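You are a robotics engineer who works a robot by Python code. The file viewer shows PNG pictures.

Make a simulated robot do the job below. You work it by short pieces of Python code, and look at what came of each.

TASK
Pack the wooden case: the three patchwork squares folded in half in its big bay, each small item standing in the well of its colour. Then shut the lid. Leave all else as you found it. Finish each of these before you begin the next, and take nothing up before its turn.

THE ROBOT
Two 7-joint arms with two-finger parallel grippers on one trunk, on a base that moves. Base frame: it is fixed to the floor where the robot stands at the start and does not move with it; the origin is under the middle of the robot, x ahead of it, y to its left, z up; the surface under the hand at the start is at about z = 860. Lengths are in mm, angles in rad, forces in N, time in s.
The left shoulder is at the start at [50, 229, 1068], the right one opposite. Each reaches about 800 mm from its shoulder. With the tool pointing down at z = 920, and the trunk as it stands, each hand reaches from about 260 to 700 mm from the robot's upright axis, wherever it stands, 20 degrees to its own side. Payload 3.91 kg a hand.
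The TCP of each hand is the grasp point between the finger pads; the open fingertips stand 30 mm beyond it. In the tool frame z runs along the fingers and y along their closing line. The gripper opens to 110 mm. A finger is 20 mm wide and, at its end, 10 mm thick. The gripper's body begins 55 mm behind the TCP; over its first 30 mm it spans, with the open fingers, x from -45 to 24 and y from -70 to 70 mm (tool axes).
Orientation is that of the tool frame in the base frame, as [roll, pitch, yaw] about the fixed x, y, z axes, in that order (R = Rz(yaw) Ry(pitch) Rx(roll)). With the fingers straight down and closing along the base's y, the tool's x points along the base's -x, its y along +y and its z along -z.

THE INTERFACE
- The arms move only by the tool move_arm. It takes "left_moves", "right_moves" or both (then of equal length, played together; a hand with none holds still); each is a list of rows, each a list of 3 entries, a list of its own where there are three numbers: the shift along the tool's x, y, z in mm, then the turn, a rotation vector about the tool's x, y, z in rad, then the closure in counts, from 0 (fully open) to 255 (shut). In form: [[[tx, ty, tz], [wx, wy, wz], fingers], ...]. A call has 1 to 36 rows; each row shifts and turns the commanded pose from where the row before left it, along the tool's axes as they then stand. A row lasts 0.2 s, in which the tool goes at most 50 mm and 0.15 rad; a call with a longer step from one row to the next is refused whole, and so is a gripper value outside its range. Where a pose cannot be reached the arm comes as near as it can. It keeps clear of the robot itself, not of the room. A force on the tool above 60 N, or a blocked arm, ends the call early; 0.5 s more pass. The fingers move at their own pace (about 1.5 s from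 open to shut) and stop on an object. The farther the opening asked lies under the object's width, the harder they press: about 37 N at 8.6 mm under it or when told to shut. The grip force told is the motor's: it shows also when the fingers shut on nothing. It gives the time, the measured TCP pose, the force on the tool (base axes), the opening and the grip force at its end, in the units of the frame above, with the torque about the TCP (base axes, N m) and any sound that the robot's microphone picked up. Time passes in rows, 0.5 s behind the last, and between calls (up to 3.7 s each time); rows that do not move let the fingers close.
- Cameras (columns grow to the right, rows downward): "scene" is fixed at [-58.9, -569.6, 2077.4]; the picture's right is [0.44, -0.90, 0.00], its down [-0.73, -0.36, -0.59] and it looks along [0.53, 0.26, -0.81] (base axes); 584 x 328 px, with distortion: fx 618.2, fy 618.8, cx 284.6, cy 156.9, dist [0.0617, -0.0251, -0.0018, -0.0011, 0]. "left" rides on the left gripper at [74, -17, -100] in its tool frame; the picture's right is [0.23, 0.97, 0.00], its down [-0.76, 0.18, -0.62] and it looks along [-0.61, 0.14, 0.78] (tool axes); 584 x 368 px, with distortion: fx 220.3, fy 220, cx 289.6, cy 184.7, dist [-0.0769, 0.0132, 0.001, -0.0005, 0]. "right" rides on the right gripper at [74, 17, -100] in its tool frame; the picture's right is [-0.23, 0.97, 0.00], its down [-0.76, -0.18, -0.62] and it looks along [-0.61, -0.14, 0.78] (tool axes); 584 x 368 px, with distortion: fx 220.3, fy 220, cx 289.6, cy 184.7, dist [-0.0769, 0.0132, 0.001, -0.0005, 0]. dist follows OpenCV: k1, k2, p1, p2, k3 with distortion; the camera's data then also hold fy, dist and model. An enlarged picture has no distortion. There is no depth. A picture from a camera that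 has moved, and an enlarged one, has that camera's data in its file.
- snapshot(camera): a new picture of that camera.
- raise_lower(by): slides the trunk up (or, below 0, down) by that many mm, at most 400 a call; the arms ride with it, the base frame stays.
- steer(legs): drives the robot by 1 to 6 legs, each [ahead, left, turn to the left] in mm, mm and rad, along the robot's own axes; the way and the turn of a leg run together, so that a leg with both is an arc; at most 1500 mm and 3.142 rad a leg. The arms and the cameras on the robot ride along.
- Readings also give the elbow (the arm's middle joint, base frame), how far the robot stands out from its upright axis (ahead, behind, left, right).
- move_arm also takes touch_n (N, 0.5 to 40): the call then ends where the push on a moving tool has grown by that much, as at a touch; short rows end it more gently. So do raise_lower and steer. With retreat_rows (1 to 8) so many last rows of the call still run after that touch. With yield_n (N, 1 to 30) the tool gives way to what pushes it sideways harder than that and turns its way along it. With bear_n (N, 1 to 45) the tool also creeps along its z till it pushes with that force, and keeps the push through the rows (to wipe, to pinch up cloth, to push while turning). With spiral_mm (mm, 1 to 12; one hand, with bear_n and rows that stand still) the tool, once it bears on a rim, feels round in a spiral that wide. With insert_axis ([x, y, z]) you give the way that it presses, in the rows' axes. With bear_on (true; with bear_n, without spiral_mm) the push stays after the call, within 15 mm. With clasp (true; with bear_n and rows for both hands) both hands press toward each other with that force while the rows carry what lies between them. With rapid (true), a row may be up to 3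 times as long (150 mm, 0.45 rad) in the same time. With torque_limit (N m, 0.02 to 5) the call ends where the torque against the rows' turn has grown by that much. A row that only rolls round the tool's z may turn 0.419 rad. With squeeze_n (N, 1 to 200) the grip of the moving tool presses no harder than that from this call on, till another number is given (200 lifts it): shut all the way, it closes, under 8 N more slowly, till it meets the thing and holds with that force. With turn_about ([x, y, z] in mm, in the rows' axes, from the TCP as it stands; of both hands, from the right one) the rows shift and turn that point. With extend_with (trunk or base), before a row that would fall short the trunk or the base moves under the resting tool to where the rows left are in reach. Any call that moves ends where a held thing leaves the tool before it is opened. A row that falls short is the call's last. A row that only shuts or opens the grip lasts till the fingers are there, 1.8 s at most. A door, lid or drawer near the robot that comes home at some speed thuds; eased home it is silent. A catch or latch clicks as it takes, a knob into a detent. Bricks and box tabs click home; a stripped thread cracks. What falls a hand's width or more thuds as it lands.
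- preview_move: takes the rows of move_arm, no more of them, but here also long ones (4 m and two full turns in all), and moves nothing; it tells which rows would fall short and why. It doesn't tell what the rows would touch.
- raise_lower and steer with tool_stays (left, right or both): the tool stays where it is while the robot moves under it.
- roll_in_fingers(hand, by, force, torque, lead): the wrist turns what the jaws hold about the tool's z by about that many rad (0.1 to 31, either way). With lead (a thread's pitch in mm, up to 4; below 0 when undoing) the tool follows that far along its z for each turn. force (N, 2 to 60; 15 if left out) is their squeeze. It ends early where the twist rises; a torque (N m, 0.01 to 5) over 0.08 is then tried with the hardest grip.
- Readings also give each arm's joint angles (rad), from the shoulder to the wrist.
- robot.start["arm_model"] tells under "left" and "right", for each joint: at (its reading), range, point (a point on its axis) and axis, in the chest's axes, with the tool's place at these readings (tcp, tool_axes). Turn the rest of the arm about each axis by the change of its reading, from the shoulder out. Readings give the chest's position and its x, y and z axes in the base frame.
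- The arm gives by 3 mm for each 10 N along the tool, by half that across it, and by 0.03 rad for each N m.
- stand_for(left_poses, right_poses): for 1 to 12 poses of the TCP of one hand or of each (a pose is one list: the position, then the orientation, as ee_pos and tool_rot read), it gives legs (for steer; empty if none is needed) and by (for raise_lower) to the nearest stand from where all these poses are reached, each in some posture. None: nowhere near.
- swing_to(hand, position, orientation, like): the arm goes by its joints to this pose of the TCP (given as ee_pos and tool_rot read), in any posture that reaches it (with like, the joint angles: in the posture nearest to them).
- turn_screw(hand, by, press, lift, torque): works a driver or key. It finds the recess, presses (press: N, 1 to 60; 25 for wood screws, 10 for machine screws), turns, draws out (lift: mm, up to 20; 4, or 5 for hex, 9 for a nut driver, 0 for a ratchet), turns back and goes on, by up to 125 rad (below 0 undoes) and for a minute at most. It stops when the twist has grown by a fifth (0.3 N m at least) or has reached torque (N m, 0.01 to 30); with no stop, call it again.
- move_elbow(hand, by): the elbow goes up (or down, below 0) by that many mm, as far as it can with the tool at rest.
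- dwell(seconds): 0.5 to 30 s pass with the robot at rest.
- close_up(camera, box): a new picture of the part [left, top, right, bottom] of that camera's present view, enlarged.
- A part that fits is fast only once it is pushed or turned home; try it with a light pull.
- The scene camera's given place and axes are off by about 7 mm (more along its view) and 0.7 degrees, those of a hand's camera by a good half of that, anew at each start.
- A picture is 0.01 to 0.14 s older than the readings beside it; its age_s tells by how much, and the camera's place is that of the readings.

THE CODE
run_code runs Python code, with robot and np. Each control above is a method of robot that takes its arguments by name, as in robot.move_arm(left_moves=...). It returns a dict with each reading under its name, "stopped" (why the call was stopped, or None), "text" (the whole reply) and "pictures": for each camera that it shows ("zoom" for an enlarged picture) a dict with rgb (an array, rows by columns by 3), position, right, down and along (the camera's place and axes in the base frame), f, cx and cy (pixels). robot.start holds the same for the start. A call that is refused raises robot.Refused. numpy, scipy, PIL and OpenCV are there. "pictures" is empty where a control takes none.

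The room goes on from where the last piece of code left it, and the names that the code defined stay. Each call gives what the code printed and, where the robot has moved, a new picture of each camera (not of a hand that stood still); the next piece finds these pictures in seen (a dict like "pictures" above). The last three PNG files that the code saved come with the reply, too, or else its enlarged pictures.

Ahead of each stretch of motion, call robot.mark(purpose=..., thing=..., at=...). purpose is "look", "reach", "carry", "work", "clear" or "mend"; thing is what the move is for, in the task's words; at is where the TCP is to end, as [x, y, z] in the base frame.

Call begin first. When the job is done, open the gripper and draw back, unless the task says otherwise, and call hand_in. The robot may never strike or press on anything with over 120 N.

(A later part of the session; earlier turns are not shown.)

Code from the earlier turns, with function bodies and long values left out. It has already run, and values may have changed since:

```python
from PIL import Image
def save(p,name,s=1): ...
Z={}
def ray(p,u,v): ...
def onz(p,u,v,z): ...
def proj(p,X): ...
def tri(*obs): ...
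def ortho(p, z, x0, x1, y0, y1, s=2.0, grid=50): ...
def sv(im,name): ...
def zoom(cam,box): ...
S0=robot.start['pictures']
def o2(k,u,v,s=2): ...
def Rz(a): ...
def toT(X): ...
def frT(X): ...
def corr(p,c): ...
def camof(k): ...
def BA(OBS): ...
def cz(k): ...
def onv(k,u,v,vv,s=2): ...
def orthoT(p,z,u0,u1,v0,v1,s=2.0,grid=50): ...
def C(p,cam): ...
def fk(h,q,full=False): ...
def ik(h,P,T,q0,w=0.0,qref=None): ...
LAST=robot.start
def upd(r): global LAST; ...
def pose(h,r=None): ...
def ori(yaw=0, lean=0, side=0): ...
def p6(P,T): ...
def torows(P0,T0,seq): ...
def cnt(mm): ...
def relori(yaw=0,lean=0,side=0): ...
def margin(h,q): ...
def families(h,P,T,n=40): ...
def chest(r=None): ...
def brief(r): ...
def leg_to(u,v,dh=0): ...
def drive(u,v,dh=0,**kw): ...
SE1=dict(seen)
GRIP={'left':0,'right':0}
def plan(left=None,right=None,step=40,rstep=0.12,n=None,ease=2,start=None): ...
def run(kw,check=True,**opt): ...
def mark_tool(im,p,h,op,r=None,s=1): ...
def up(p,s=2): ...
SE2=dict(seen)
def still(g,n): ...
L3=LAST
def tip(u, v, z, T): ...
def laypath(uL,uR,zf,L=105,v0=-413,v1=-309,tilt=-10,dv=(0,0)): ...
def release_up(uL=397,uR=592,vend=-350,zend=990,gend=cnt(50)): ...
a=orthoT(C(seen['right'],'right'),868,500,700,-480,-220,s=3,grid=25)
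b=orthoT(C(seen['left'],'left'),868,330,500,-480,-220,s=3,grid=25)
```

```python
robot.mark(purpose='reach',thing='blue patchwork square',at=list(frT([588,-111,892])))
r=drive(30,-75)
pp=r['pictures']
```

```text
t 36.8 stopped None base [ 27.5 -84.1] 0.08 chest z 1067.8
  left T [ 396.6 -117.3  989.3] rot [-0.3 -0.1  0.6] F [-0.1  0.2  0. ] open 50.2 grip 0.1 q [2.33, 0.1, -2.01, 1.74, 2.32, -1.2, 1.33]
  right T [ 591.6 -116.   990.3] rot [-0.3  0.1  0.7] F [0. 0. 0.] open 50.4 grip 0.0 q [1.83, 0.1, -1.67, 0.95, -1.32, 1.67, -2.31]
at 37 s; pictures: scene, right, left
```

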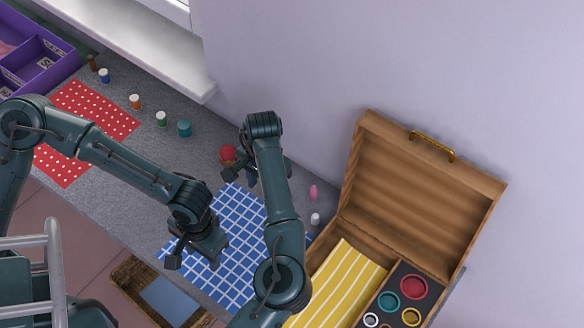

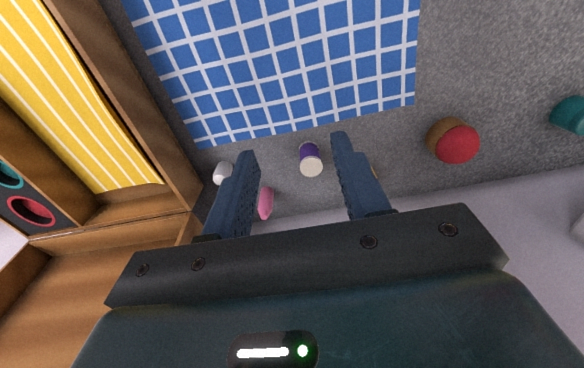

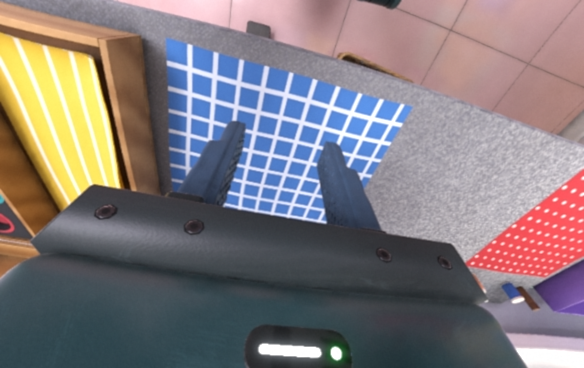

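```python
def finger_cal():
    # translate each hand camera so that the shut finger tips are seen where the tool pose says
    out={}
    for h,k,pts in (('right','r16',[(281,201),(313,186)]),('left','l16',[(838-584,152),(883-584,166)])):
        P,T=pose(h,L3); p=cz(k); tp=P+T@np.array([10,0,30.]); u,v=np.mean(pts,0); o,d=ray(p,u,v)
        X=o+d*((tp-o)@T[:,2])/(d@T[:,2]); out[h]=T.T@(tp-X)
    return out
FO=finger_cal(); print(FO)
def CF(p,h,r=None):
    q=C(p,h); q['position']=q['position']+pose(h,r)[1]@FO[h]; return q
a=orthoT(CF(seen['right'],'right'),861,500,680,-280,50,s=3,grid=25); b=orthoT(CF(seen['left'],'left'),862,330,500,-280,50,s=3,grid=25)
sv(np.vstack([a,b]),'o.png')
Z['r27']=zoom('right',[120,110,400,240]); Z['r28']=zoom('right',[380,80,584,220]); L8=LAST; SE8=dict(seen)
```

```text
{'right': array([-0.9, -3.3, -0. ]), 'left': array([-4.4,  6.1, -0. ])}
at 37 s; pictures: o.png
```

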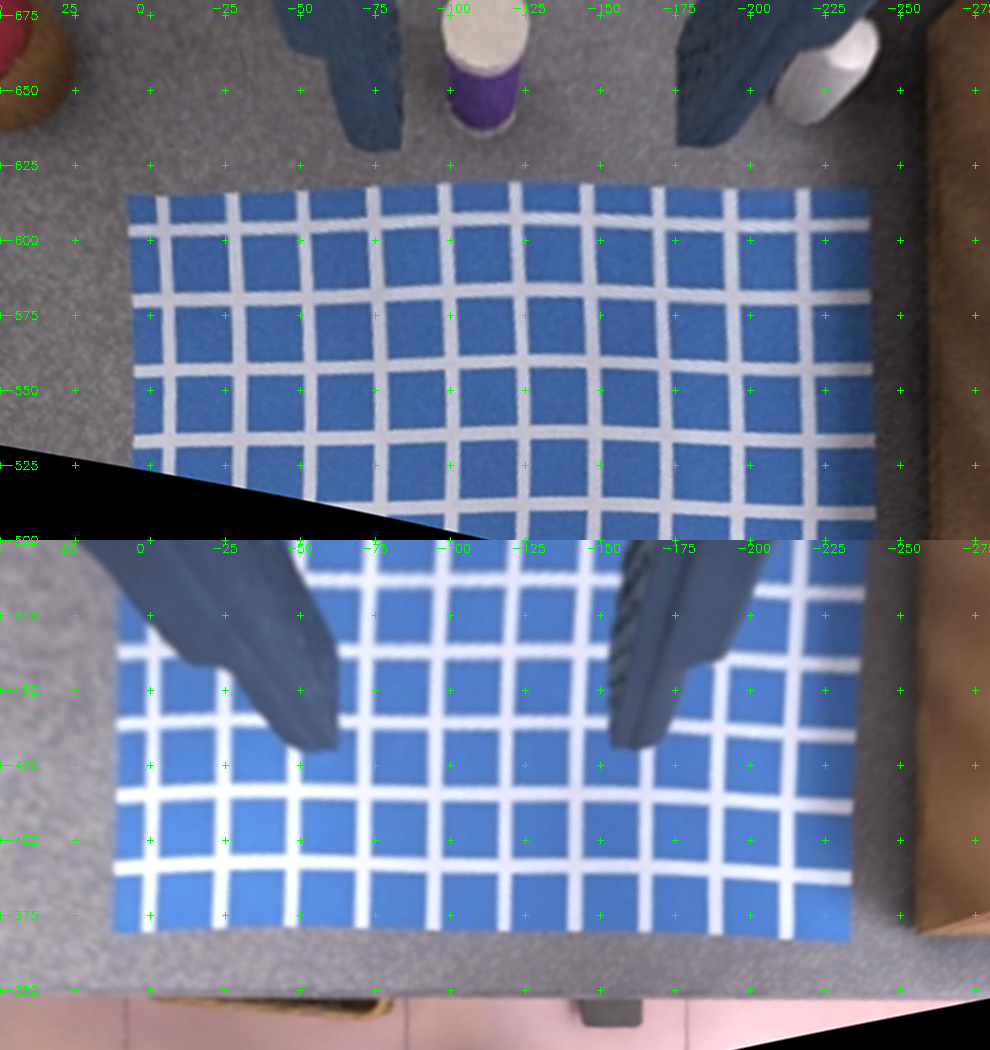

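```python
def pinch(name,L,R):
    g=cnt(50)
    kw=plan(left=[([L[0],L[1],925],ori(),g),([L[0],L[1],896],ori(),g)],right=[([R[0],R[1],925],ori(),g),([R[0],R[1],895],ori(),g)],step=25)
    r=run(kw)
    if r is None or r['stopped']: return r
    robot.mark(purpose='work',thing=name+': pinch its midline',at=list(frT([R[0],R[1],890])))
    r=run(dict(left_moves=still(g,4),right_moves=still(g,4)),check=False,bear_n=6)
    r=run(dict(left_moves=still(255,1),right_moves=still(255,1)),check=False,bear_n=6)
    return r
r=pinch('blue patchwork square',(393,-112.5),(590,-115.5))
```

```text
rows 6
t 38.5 stopped None base [ 27.6 -83.8] 0.08 chest z 1067.6
  left T [ 392.8 -111.8  895.9] rot [-0.2 -0.1  0. ] F [-0.2  0.1  0.1] open 50.2 grip 0.0 q [2.21, 0.04, -2.14, 1.83, 2.16, -0.98, 1.42]
  right T [ 590.3 -114.5  895.1] rot [-0.2  0.2  0.2] F [0.1 0.1 0.2] open 50.4 grip 0.1 q [1.69, 0.13, -1.73, 1.04, -1.4, 1.51, -2.25]
  * left joints allow a turn about the tool's z of [4.538, -2.094]
  * right joints allow a turn about the tool's z of [5.411, -0.698]
rows 4
t 39.5 stopped None base [ 27.6 -83.8] 0.08 chest z 1067.9
  left T [ 392.7 -111.9  891.1] rot [-0.1 -0.2  0. ] F [0.4 0.5 6.6] open 50.2 grip 0.1 q [2.2, 0.03, -2.15, 1.83, 2.15, -0.97, 1.43]
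  right T [ 590.5 -114.5  889.7] rot [-0.3 -0.1 -0.2] F [-0.7 -0.4  7.3] open 50.4 grip 0.2 q [1.68, 0.13, -1.73, 1.04, -1.41, 1.5, -2.24]
  * left_mean force [0.15, 0.09, 2.2]
  * right_mean force [-0.11, 0.0, 1.54]
  * left joints allow a turn about the tool's z of [4.538, -2.094]
  * right joints allow a turn about the tool's z of [5.411, -0.698]
rows 1
t 44.8 stopped None base [ 27.6 -83.8] 0.08 chest z 1067.6
  left T [ 392.5 -112.3  891.1] rot [ 0.  -0.3  0. ] F [-0.1  1.2  7.4] open 2.0 grip 9.1 q [2.19, 0.03, -2.14, 1.83, 2.15, -0.98, 1.43]
  right T [ 590.2 -114.1  889.7] rot [ 0.  -0.1 -0.2] F [-0.2 -0.7  4.3] open 2.2 grip 4.2 q [1.68, 0.13, -1.73, 1.05, -1.41, 1.5, -2.24]
  * left joints allow a turn about the tool's z of [4.538, -2.094]
  * right joints allow a turn about the tool's z of [5.411, -0.698]
at 45 s; pictures: scene, right, left
```

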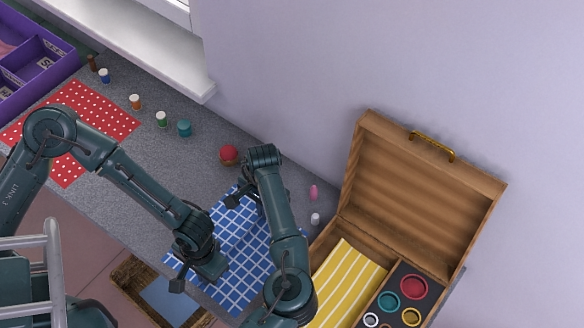

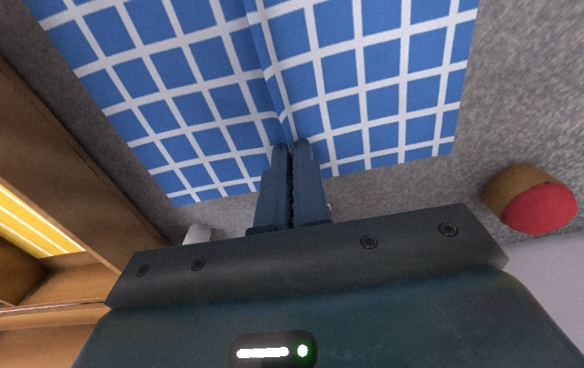

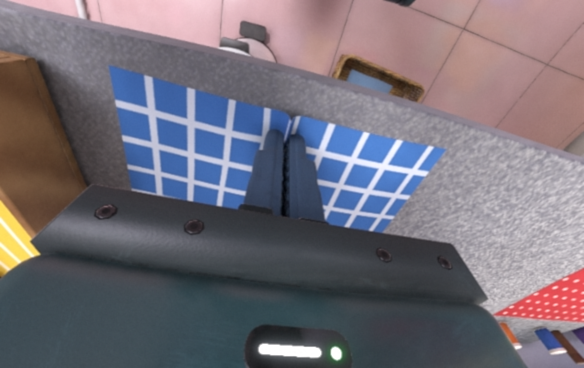

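```python
a=orthoT(CF(seen['right'],'right'),860,500,680,-280,50,s=3,grid=25); b=orthoT(CF(seen['left'],'left'),862,330,480,-280,50,s=3,grid=25)
sv(np.vstack([a,b]),'o.png')
```

```text
at 45 s; pictures: o.png
```

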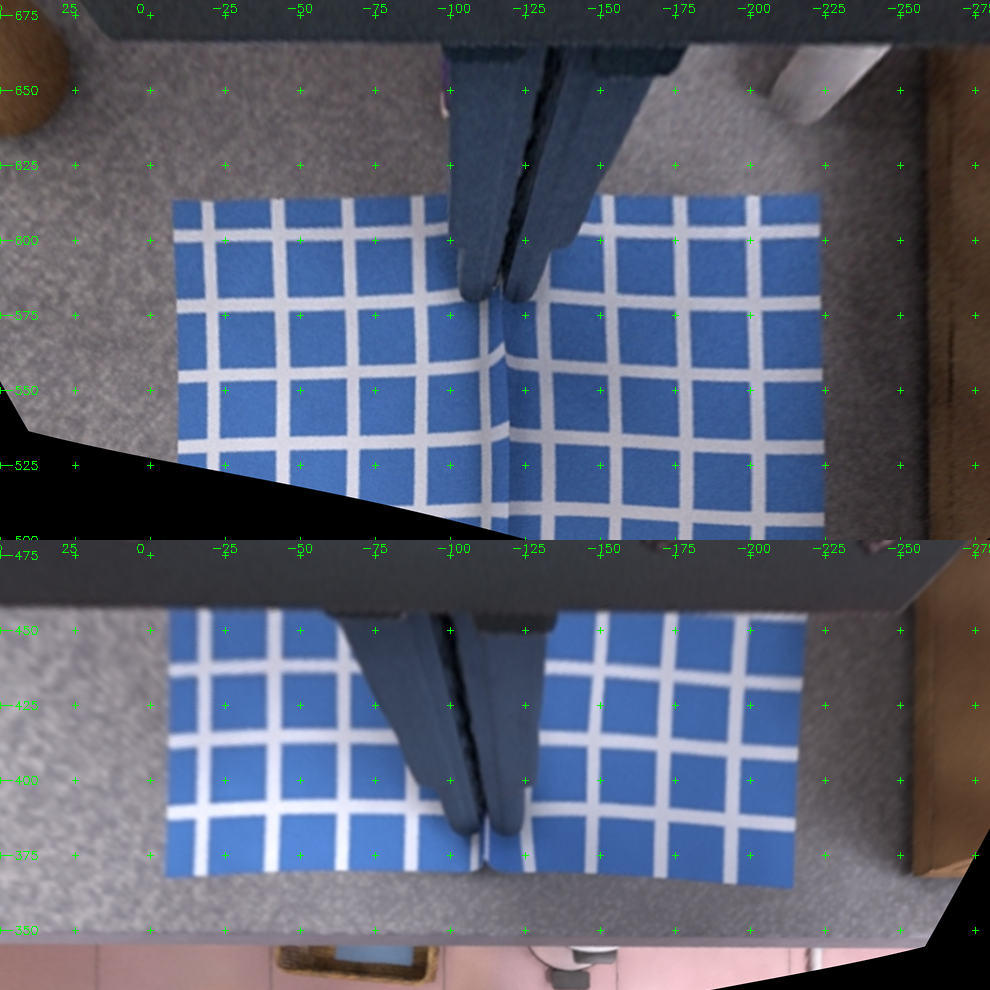

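```python
robot.mark(purpose='work',thing='blue patchwork square: fold it in half by lifting its midline',at=list(frT([592,-190,1068])))
kw=plan(left=[([393,-113,995],ori(),255),([395,-187,1071],ori(),255)],right=[([590,-115,995],ori(),255),([592,-190,1071],ori(),255)],step=22)
r=run(kw)
```

```text
rows 12
t 47.7 stopped None base [ 27.6 -83.8] 0.08 chest z 1067.5
  left T [ 396. -186. 1068.] rot [0.1 0.4 0. ] F [-0.3  0.3  0. ] open 2.0 grip 9.8 q [2.37, -0.09, -1.87, 1.38, 2.43, -1.44, 1.29]
  right T [ 592.4 -190.6 1068. ] rot [ 0.   0.1 -0.1] F [-0.   0.1  0. ] open 2.2 grip 4.4 q [1.94, 0.24, -1.61, 0.95, -1.3, 1.83, -2.41]
  * left joints allow a turn about the tool's z of [4.538, -1.92]
  * right joints allow a turn about the tool's z of [5.585, -0.524]
at 48 s; pictures: scene, right, left
```

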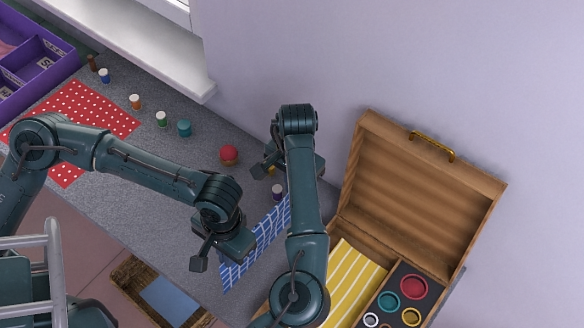

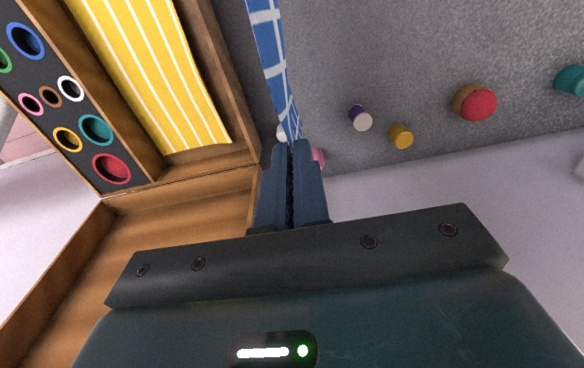

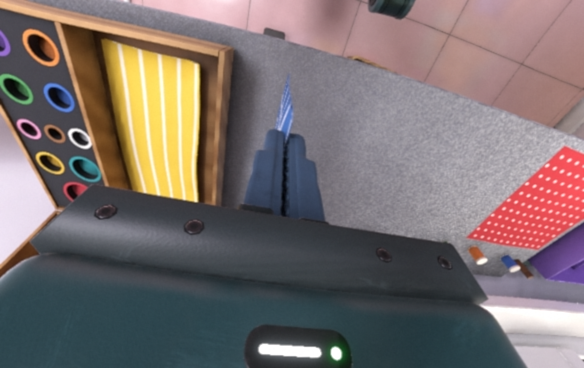

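```python
Z['r29']=zoom('right',[0,10,200,210]); Z['l29']=zoom('left',[0,15,240,215]); Z['r30']=zoom('right',[330,70,520,170]); L9=LAST; SE9=dict(seen)
robot.mark(purpose='carry',thing='blue patchwork square to the big bay',at=list(frT([610,-300,913])))
r=drive(37,-295)
a=orthoT(CF(r['pictures']['right'],'right'),913,480,700,-560,-220,s=3,grid=25); b=orthoT(CF(r['pictures']['left'],'left'),913,340,560,-560,-220,s=3,grid=25)
sv(np.vstack([a,b]),'o.png')
```

```text
t 51.2 stopped None base [  34.6 -300.5] -0.44 chest z 1067.7
  left T [ 404.5 -402.2 1068.2] rot [0.1 0.4 0. ] F [-0.3 -0.3  0. ] open 2.0 grip 9.6 q [2.36, -0.09, -1.87, 1.38, 2.43, -1.44, 1.28]
  right T [ 600.  -405.7 1067.8] rot [-0.1  0.1 -0.1] F [ 0.1 -0.1 -0.3] open 2.2 grip 4.4 q [1.94, 0.24, -1.61, 0.95, -1.3, 1.82, -2.41]
Traceback (most recent call last):
  File "code33", line 5, in <module>
    a=orthoT(CF(r['pictures']['right'],'right'),913,480,700,-560,-220,s=3,grid=25); b=orthoT(CF(r['pictures']['left'],'left'),913,340,560,-560,-220,s=3,grid=25)
                ~~~~~~~~~~~~~^^^^^^^^^
KeyError: 'right'
at 51 s; pictures: scene, right, left, 099_zoom.png, 100_zoom.png, 101_zoom.png
```

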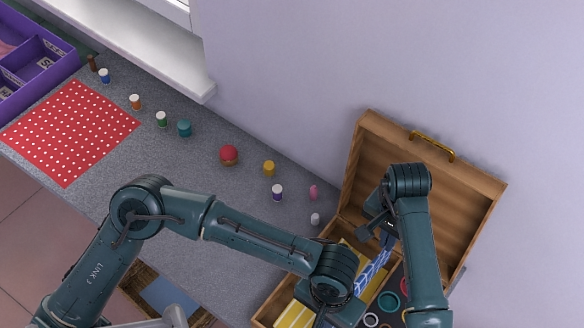

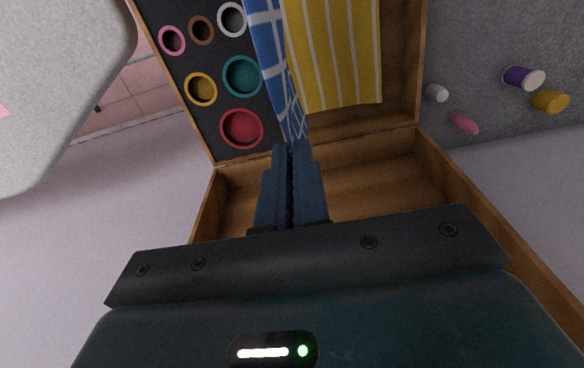

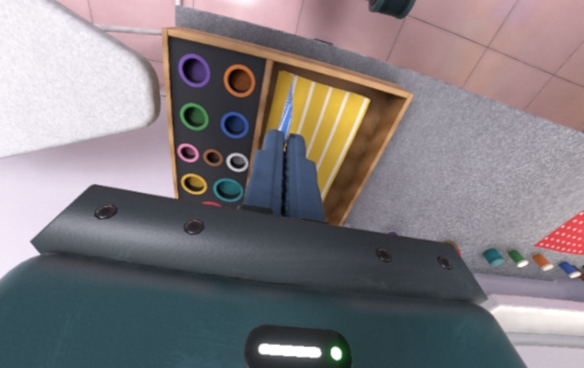

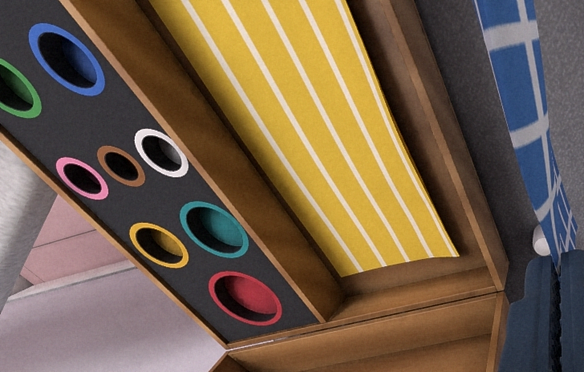

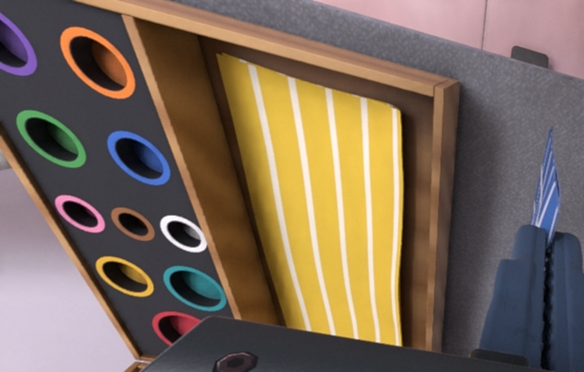

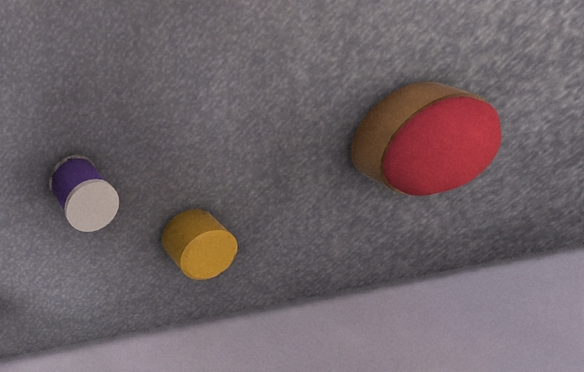

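```python
a=orthoT(CF(seen['right'],'right'),913,480,700,-560,-220,s=3,grid=25); b=orthoT(CF(seen['left'],'left'),913,340,560,-560,-220,s=3,grid=25)
sv(np.vstack([a,b]),'o.png')
Z['s21']=zoom('scene',[300,190,440,328])
sv(np.hstack([Z['s21']['rgb']]),'f.png')
```

```text
at 52 s; pictures: o.png, f.png
```

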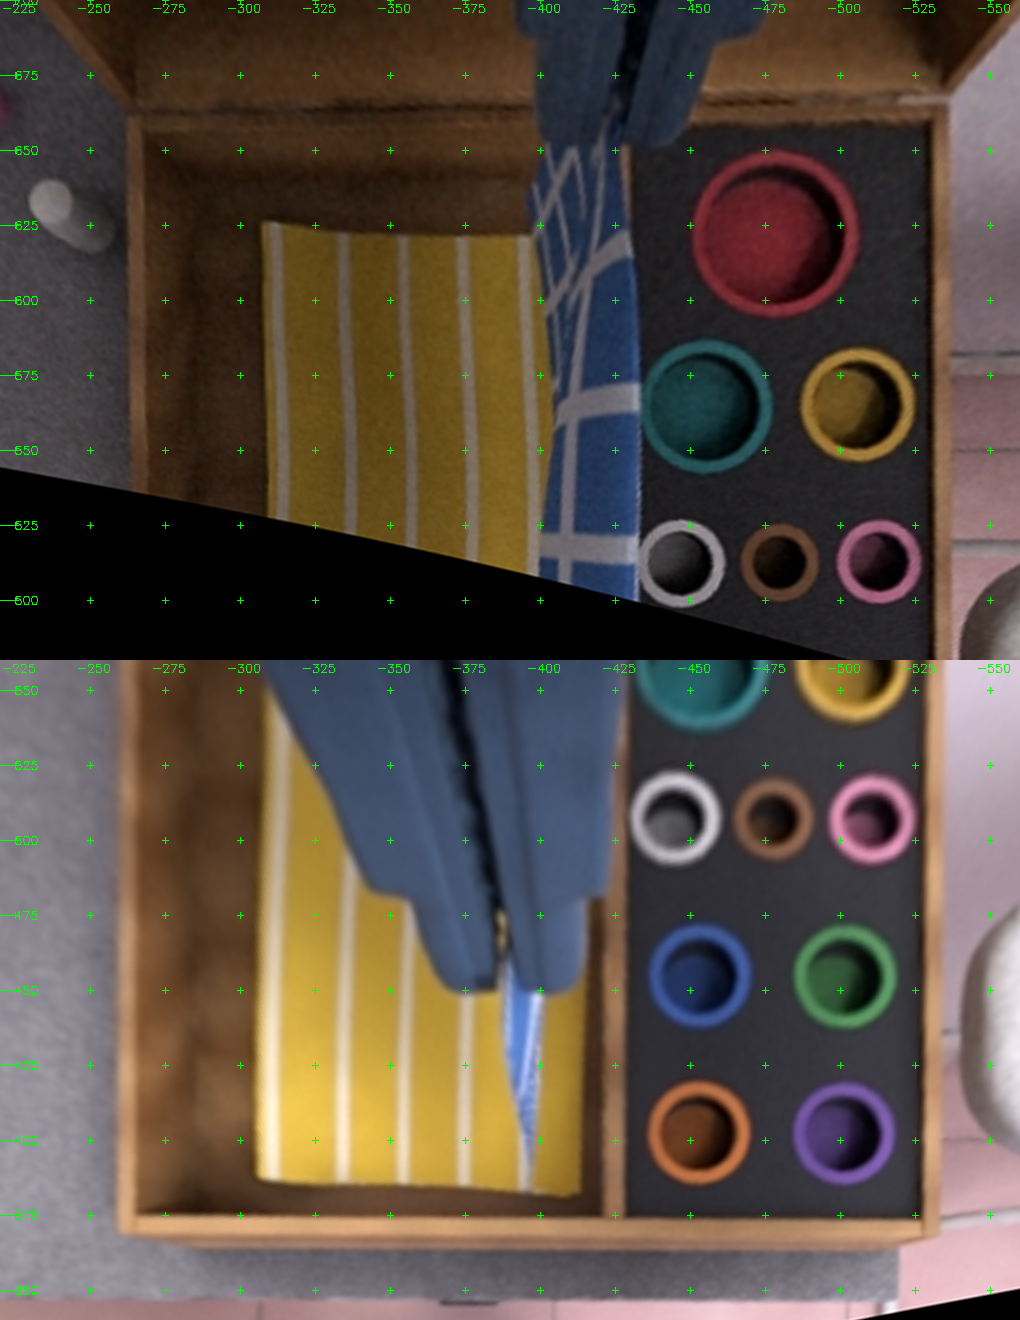

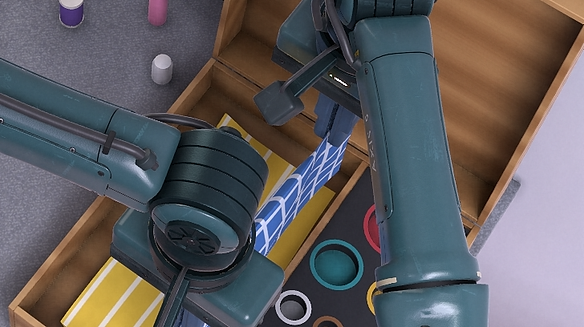

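```python
l,rr=laypath(412.5,609,874,v0=-413,v1=-307,tilt=-13,dv=(1,-1))
kw=plan(left=l,right=rr,step=15)
r=run(kw)
```

```text
rows 16
t 56.1 stopped None base [  34.6 -300.7] -0.44 chest z 1068.0
  left T [ 412.1 -299.7  912.9] rot [-12.7   0.   -0.1] F [-0.4 -0.1  0.1] open 2.0 grip 10.1 q [2.19, 0.29, -2.13, 1.95, 2.11, -0.85, 1.34]
  right T [ 608.6 -301.5  913. ] rot [-13.1  -0.3  -0.1] F [-0.2 -0.2 -0.1] open 2.2 grip 4.2 q [1.7, -0.15, -1.77, 0.7, -1.48, 1.7, -2.32]
  * left joints allow a turn about the tool's z of [4.538, -2.094]
  * right joints allow a turn about the tool's z of [5.411, -0.524]
at 56 s; pictures: scene, right, left
```

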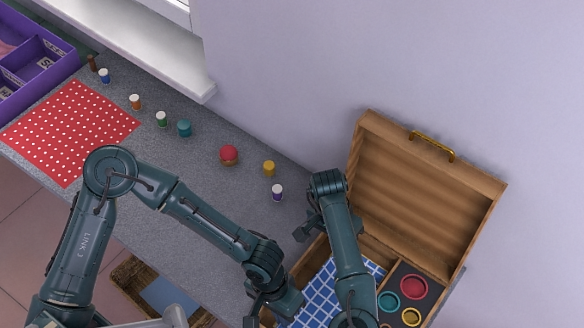

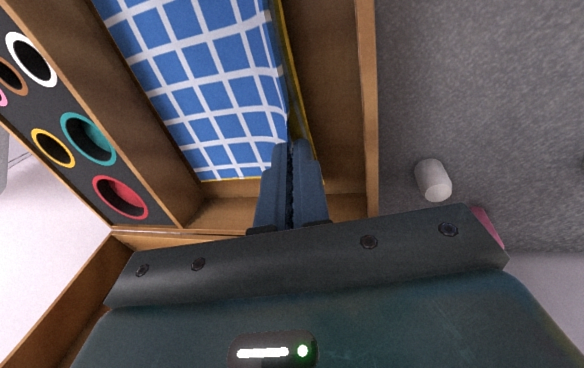

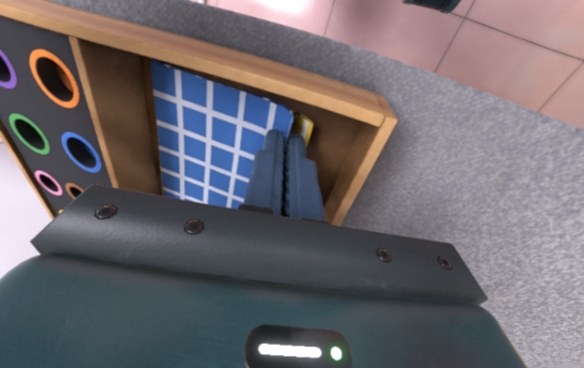

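```python
robot.mark(purpose='clear',thing='blue patchwork square',at=list(frT([592,-340,990])))
r=release_up(uL=397,uR=592,vend=-340)
sv(np.vstack([orthoT(C(SE2['left'],'left'),0,0,700,-200,2200,s=0.5,grid=200),orthoT(C(SE1['left'],'left'),0,0,700,-200,2200,s=0.5,grid=200)]),'fl.png')
```

```text
rows 9
t 58.6 stopped None base [  34.6 -300.7] -0.44 chest z 1068.4
  left T [ 397.2 -339.4  990.3] rot [-0.2 -0.   0.2] F [-0.  -0.3  0.2] open 49.7 grip 0.1 q [2.33, 0.08, -1.99, 1.74, 2.31, -1.2, 1.35]
  right T [ 592.9 -339.8  990. ] rot [-0.   0.2  0. ] F [ 0.3 -0.   0.1] open 49.9 grip 0.0 q [1.81, 0.15, -1.62, 1.03, -1.36, 1.69, -2.26]
  * left joints allow a turn about the tool's z of [4.538, -1.92]
  * right joints allow a turn about the tool's z of [5.411, -0.698]
at 59 s; pictures: scene, right, left, fl.png
```

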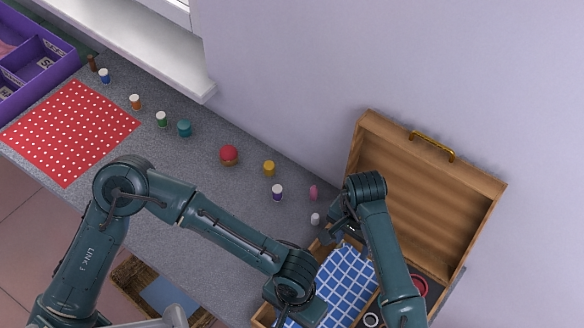

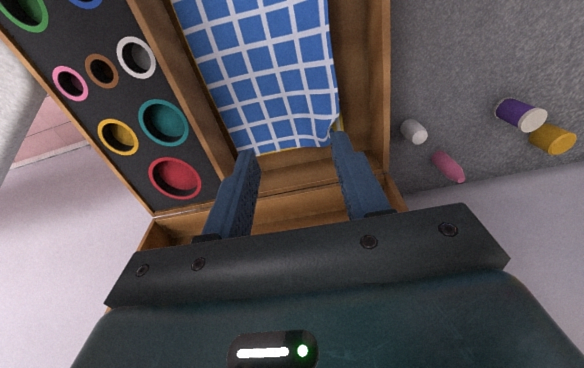

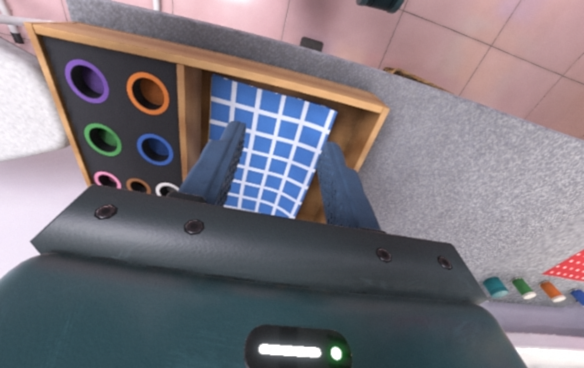

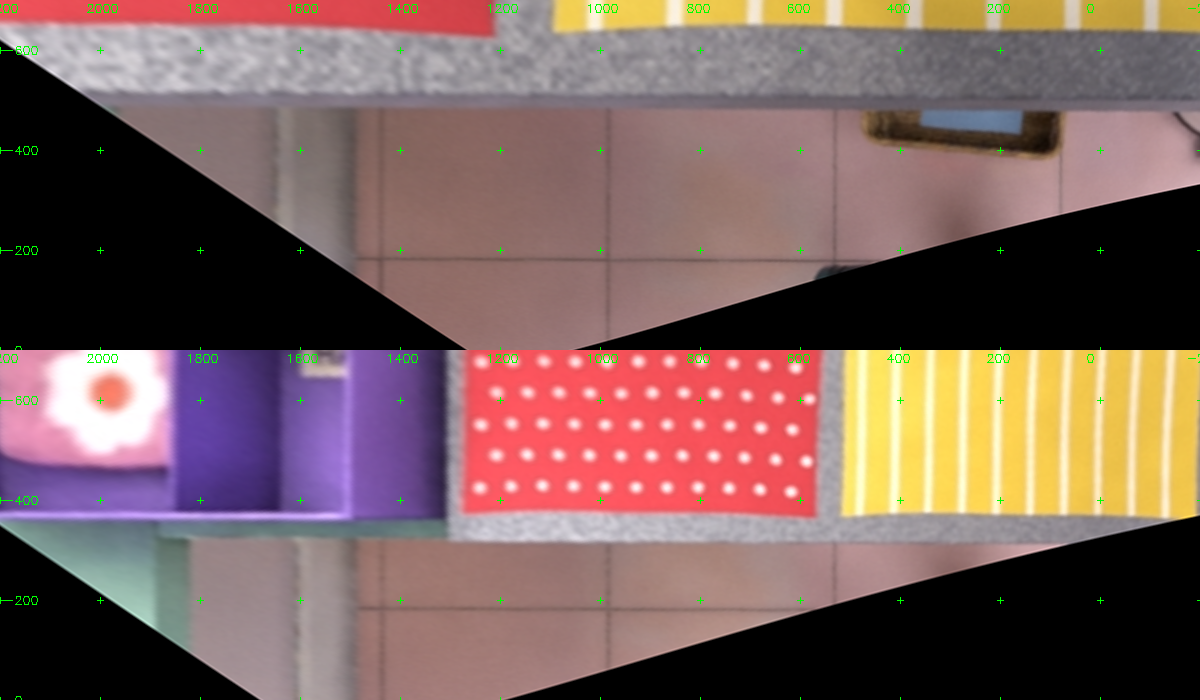

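```python
def crop(p,box,s=4):
    return np.array(Image.fromarray(p['rgb']).crop(box).resize(((box[2]-box[0])*s,(box[3]-box[1])*s),Image.LANCZOS))
sv(np.hstack([crop(S0['left'],(434,20,584,270),4),crop(SE1['left'],(434,0,584,250),4)]),'g.png')
sv(np.vstack([orthoT(C(S0['left'],'left'),850,0,700,400,1600,s=0.8,grid=100),orthoT(C(SE1['left'],'left'),850,0,700,400,1600,s=0.8,grid=100)]),'fl.png')
Z['r31']=zoom('right',[160,0,400,190]); Z['l31']=zoom('left',[190,55,400,225])
sv(np.hstack([Z['r31']['rgb'],Z['l31']['rgb']]),'f.png')
```

```text
at 59 s; pictures: g.png, fl.png, f.png
```

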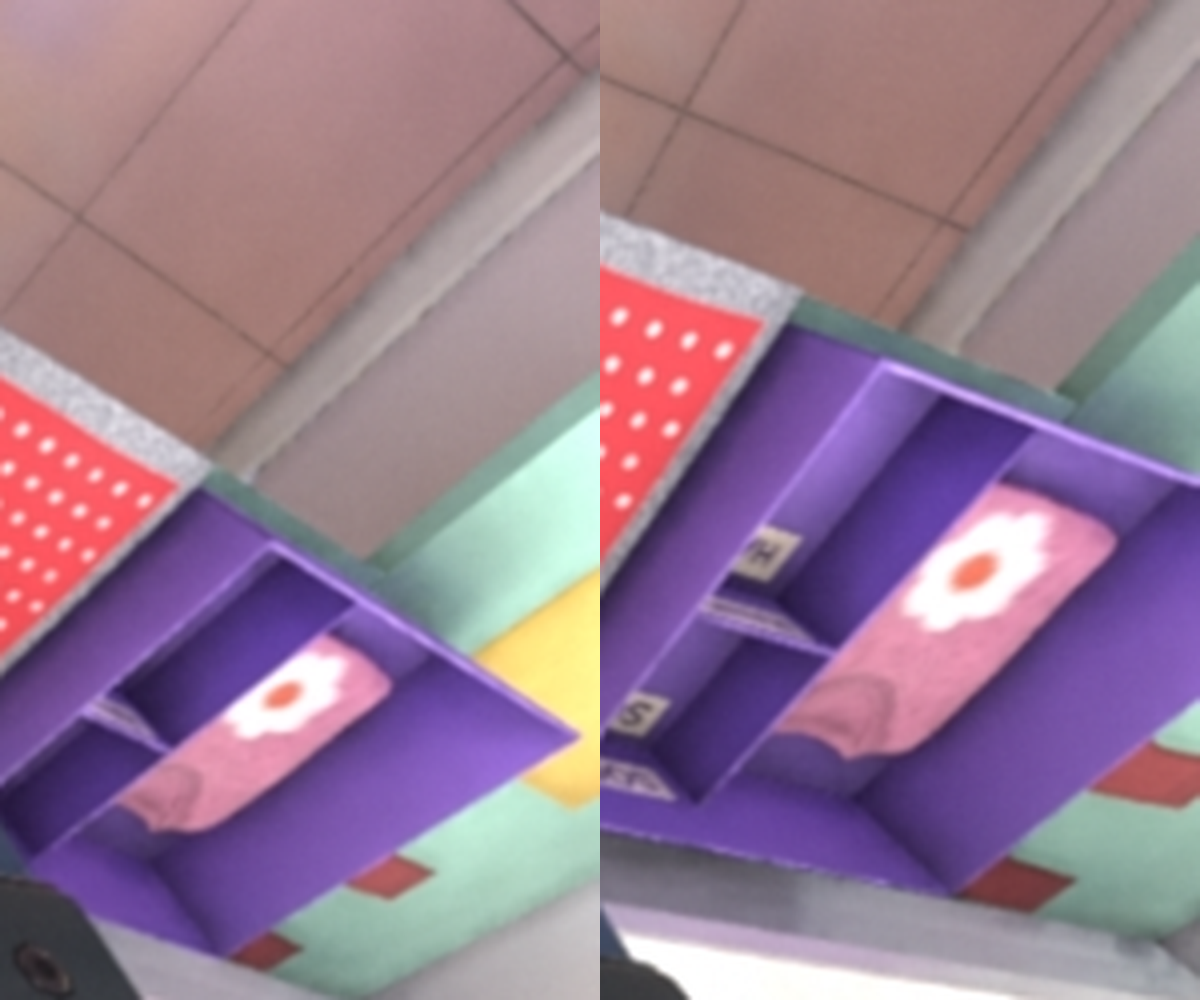

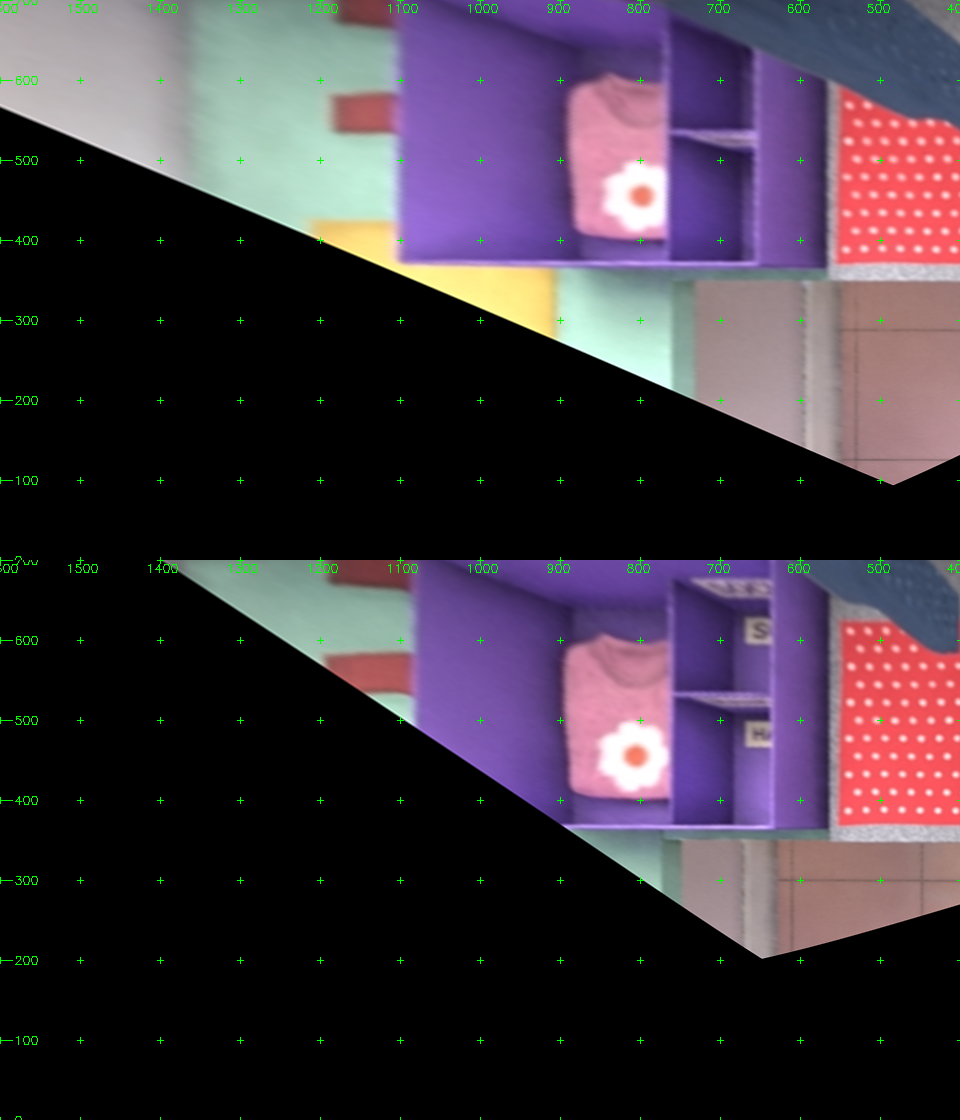

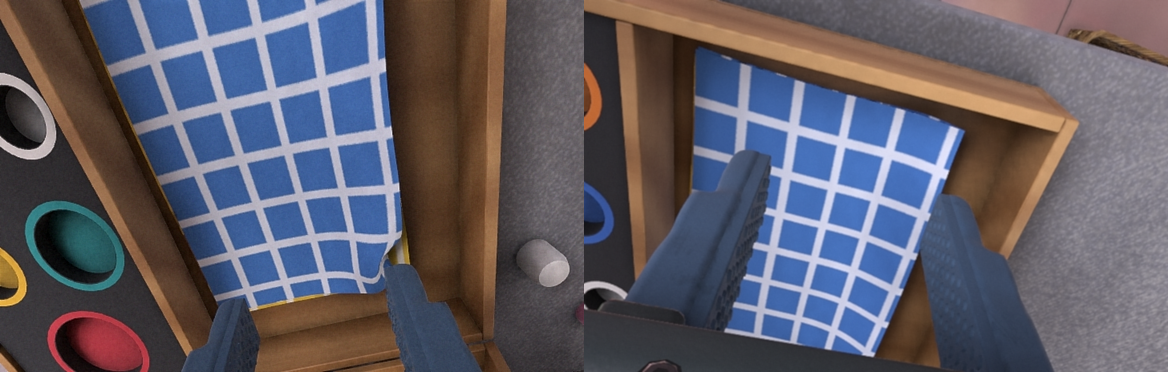

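```python
Z['r32']=zoom('right',[275,85,365,165]); Z['s22']=zoom('scene',[315,215,395,290])
save(Z['r32'],'r32.png',2); save(Z['s22'],'s22.png',2)
```

```text
at 59 s; pictures: r32.png, s22.png
```

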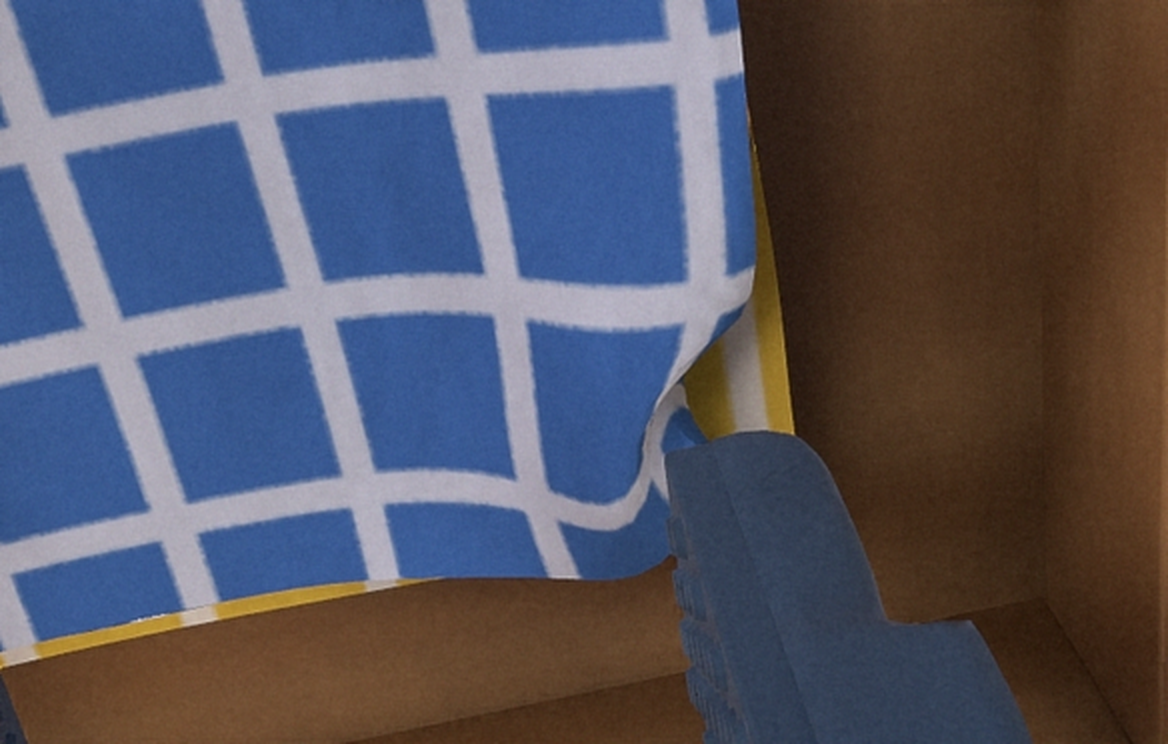

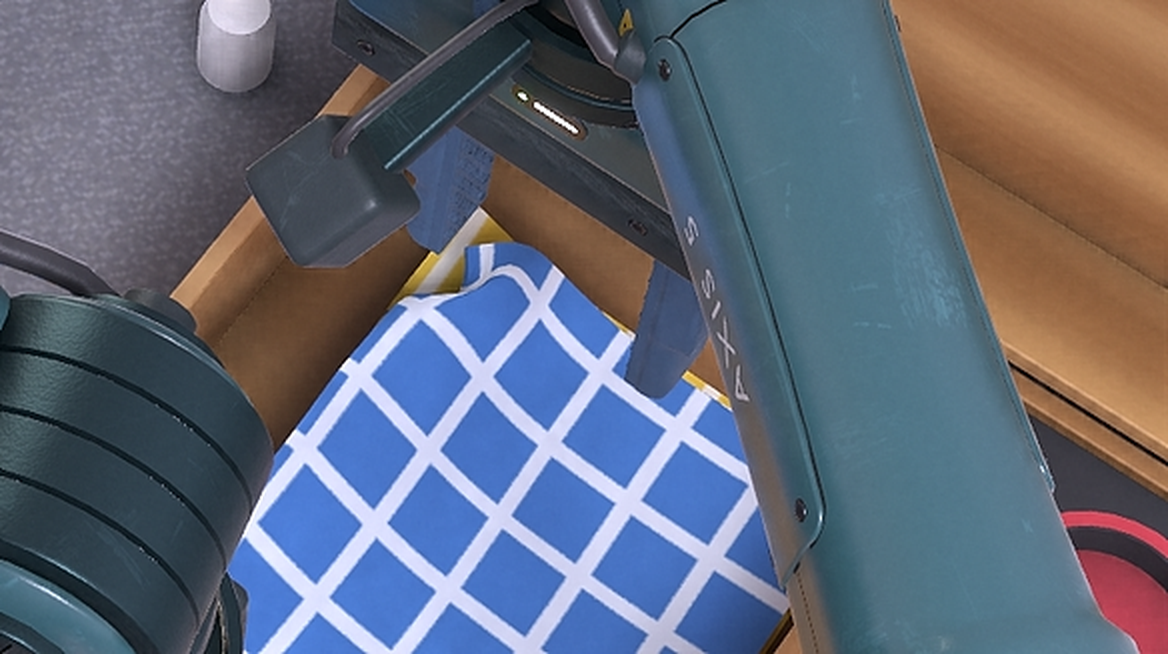

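```python
def c2(k,u,v,s=2,r=None):
    p=cz(k)
    if k[0] in 'rl' and r is not None: p=CF(Z[k],camof(k),r)
    return (p,(u+.5)/s-.5,(v+.5)/s-.5)
for a,b in [((541,302),(545,505)),((488,377),(510,298)),((556,443),(312,305)),((503,517),(242,90)),((432,450),(464,72)),((360,372),(693,60)),((515,268),(620,520)),((420,303),(712,305)),((484,208),(793,470))]:
    X,e=tri(c2('s22',*a),c2('r32',*b,r=LAST)); print(toT(X),e)
```

```text
[ 626.4 -323.   877.3] [0.5 0.5]
[ 603.6 -322.7  871.7] [0. 0.]
[ 600.8 -345.   867.5] [0.1 0.1]
[ 574.7 -346.4  872.4] [0.2 0.2]
[ 577.5 -323.4  875.5] [0. 0.]
[ 575.6 -302.3  895.2] [0.2 0.2]
[ 624.6 -315.2  888.6] [0.2 0.2]
[ 600.3 -303.   893.5] [0.1 0.1]
[ 671.6 -282.2  803.2] [3.6 3.6]
at 59 s; pictures: none, as the robot has not moved
```

```python
Z['s23']=zoom('scene',[265,235,405,328]); Z['l33']=zoom('left',[250,80,350,225]); Z['r33']=zoom('right',[230,0,370,100])
for k in ['s23','l33','r33']: save(Z[k],k+'.png',2)
```

```text
at 59 s; pictures: s23.png, l33.png, r33.png
```

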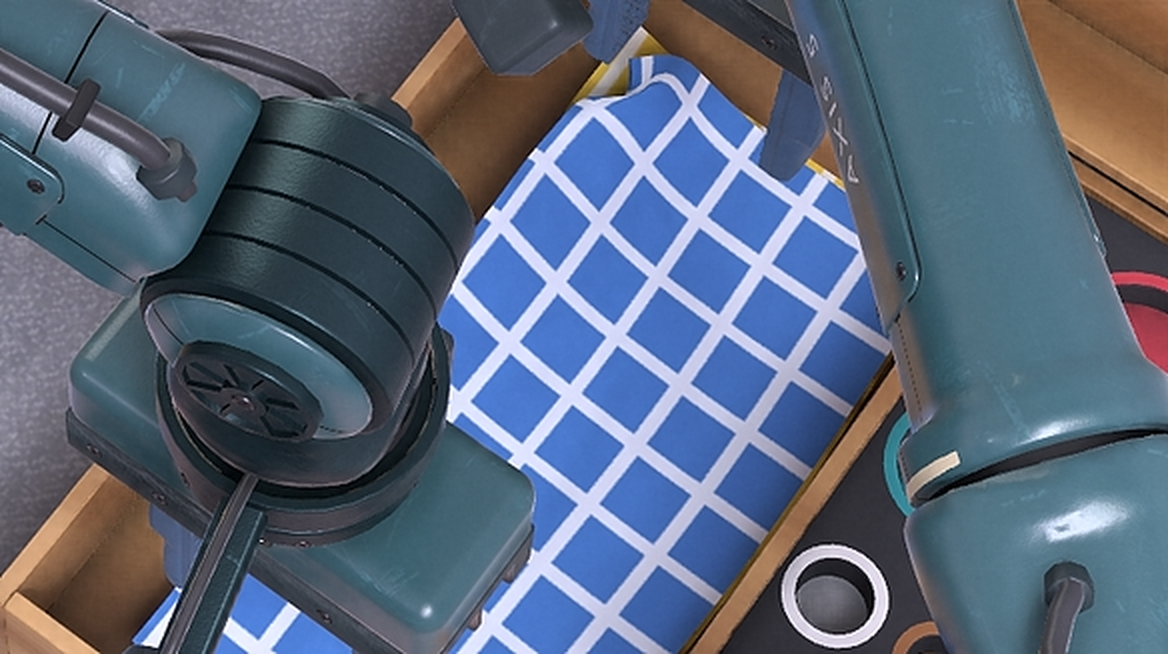

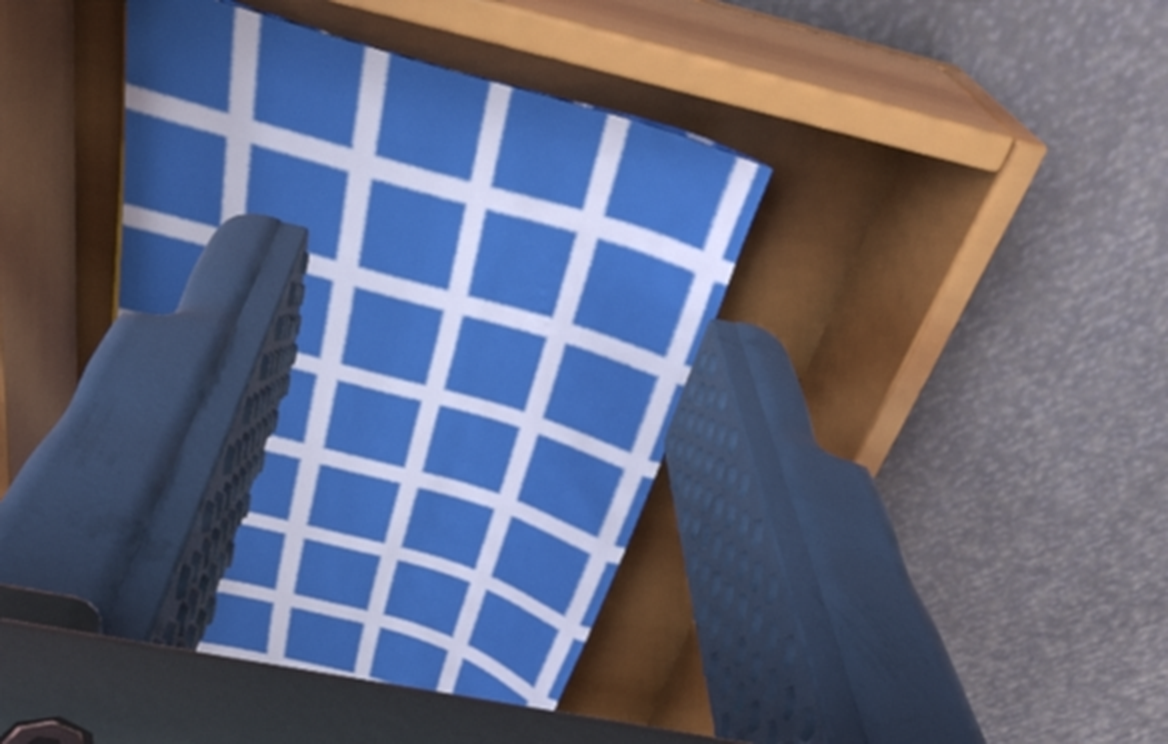

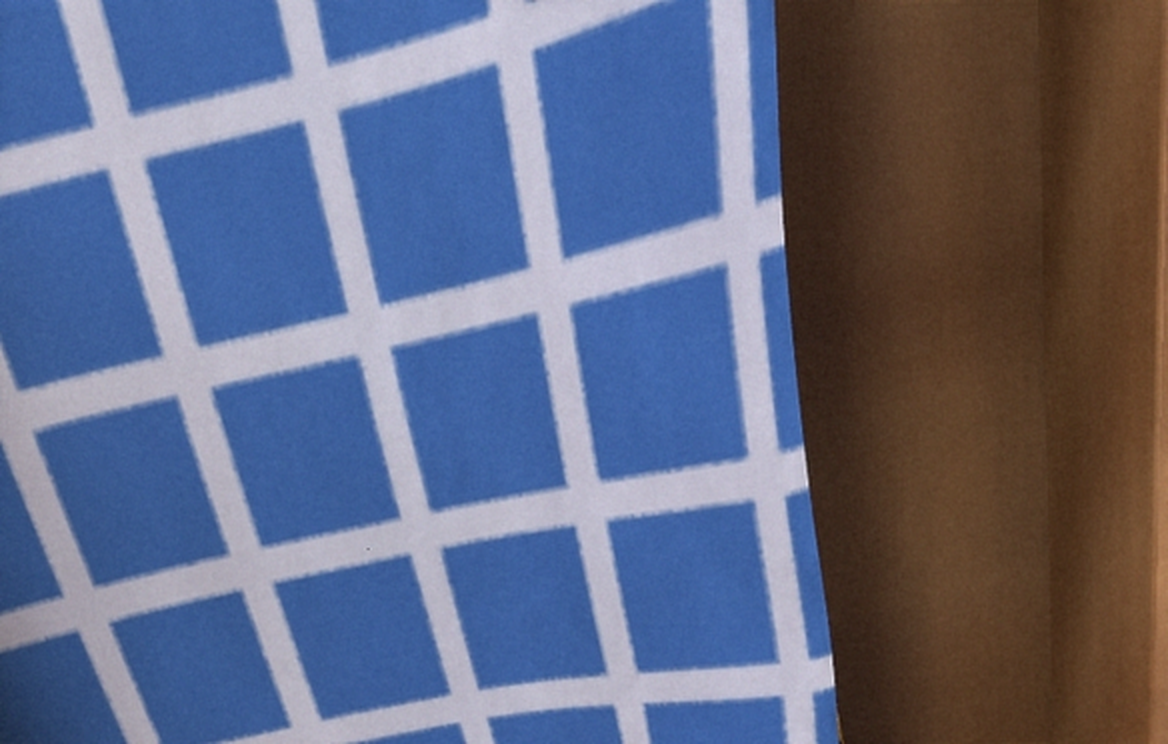

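```python
robot.mark(purpose='work',thing='blue patchwork square: smooth the fold',at=list(frT([612,-316,905])))
def smooth(zL,zR,uL=425,uR=612,vend=-330):
    g=cnt(50); W={}
    for h,u,z,uu,dv in (('left',uL,zL,397,1),('right',uR,zR,592,-1)):
        W[h]=[([u,-362+dv,z+30+30],ori(),g),([u,-358+dv,z+30+3],ori(),g),([u,-342+dv,z+30],ori(),g),([u,-316+dv,z+30],ori(),g),([u,-314+dv,z+30+25],ori(),g),([uu,vend,990],ori(),g)]
    return run(plan(**W,step=16))
r=smooth(876.5,875)
```

```text
rows 17
t 62.5 stopped None base [  34.6 -300.7] -0.44 chest z 1067.7
  left T [ 397.  -330.1  989.6] rot [-0.3 -0.1  0. ] F [-0.   0.1 -0.2] open 49.7 grip 0.1 q [2.34, 0.11, -2.01, 1.77, 2.32, -1.18, 1.34]
  right T [ 591.9 -330.2  990.4] rot [ 0.2 -0.1  0. ] F [ 0.2 -0.3  0.1] open 49.9 grip 0.1 q [1.81, 0.13, -1.6, 1.01, -1.37, 1.69, -2.25]
  * left joints allow a turn about the tool's z of [4.538, -2.094]
  * right joints allow a turn about the tool's z of [5.585, -0.698]
at 62 s; pictures: scene, right, left
```

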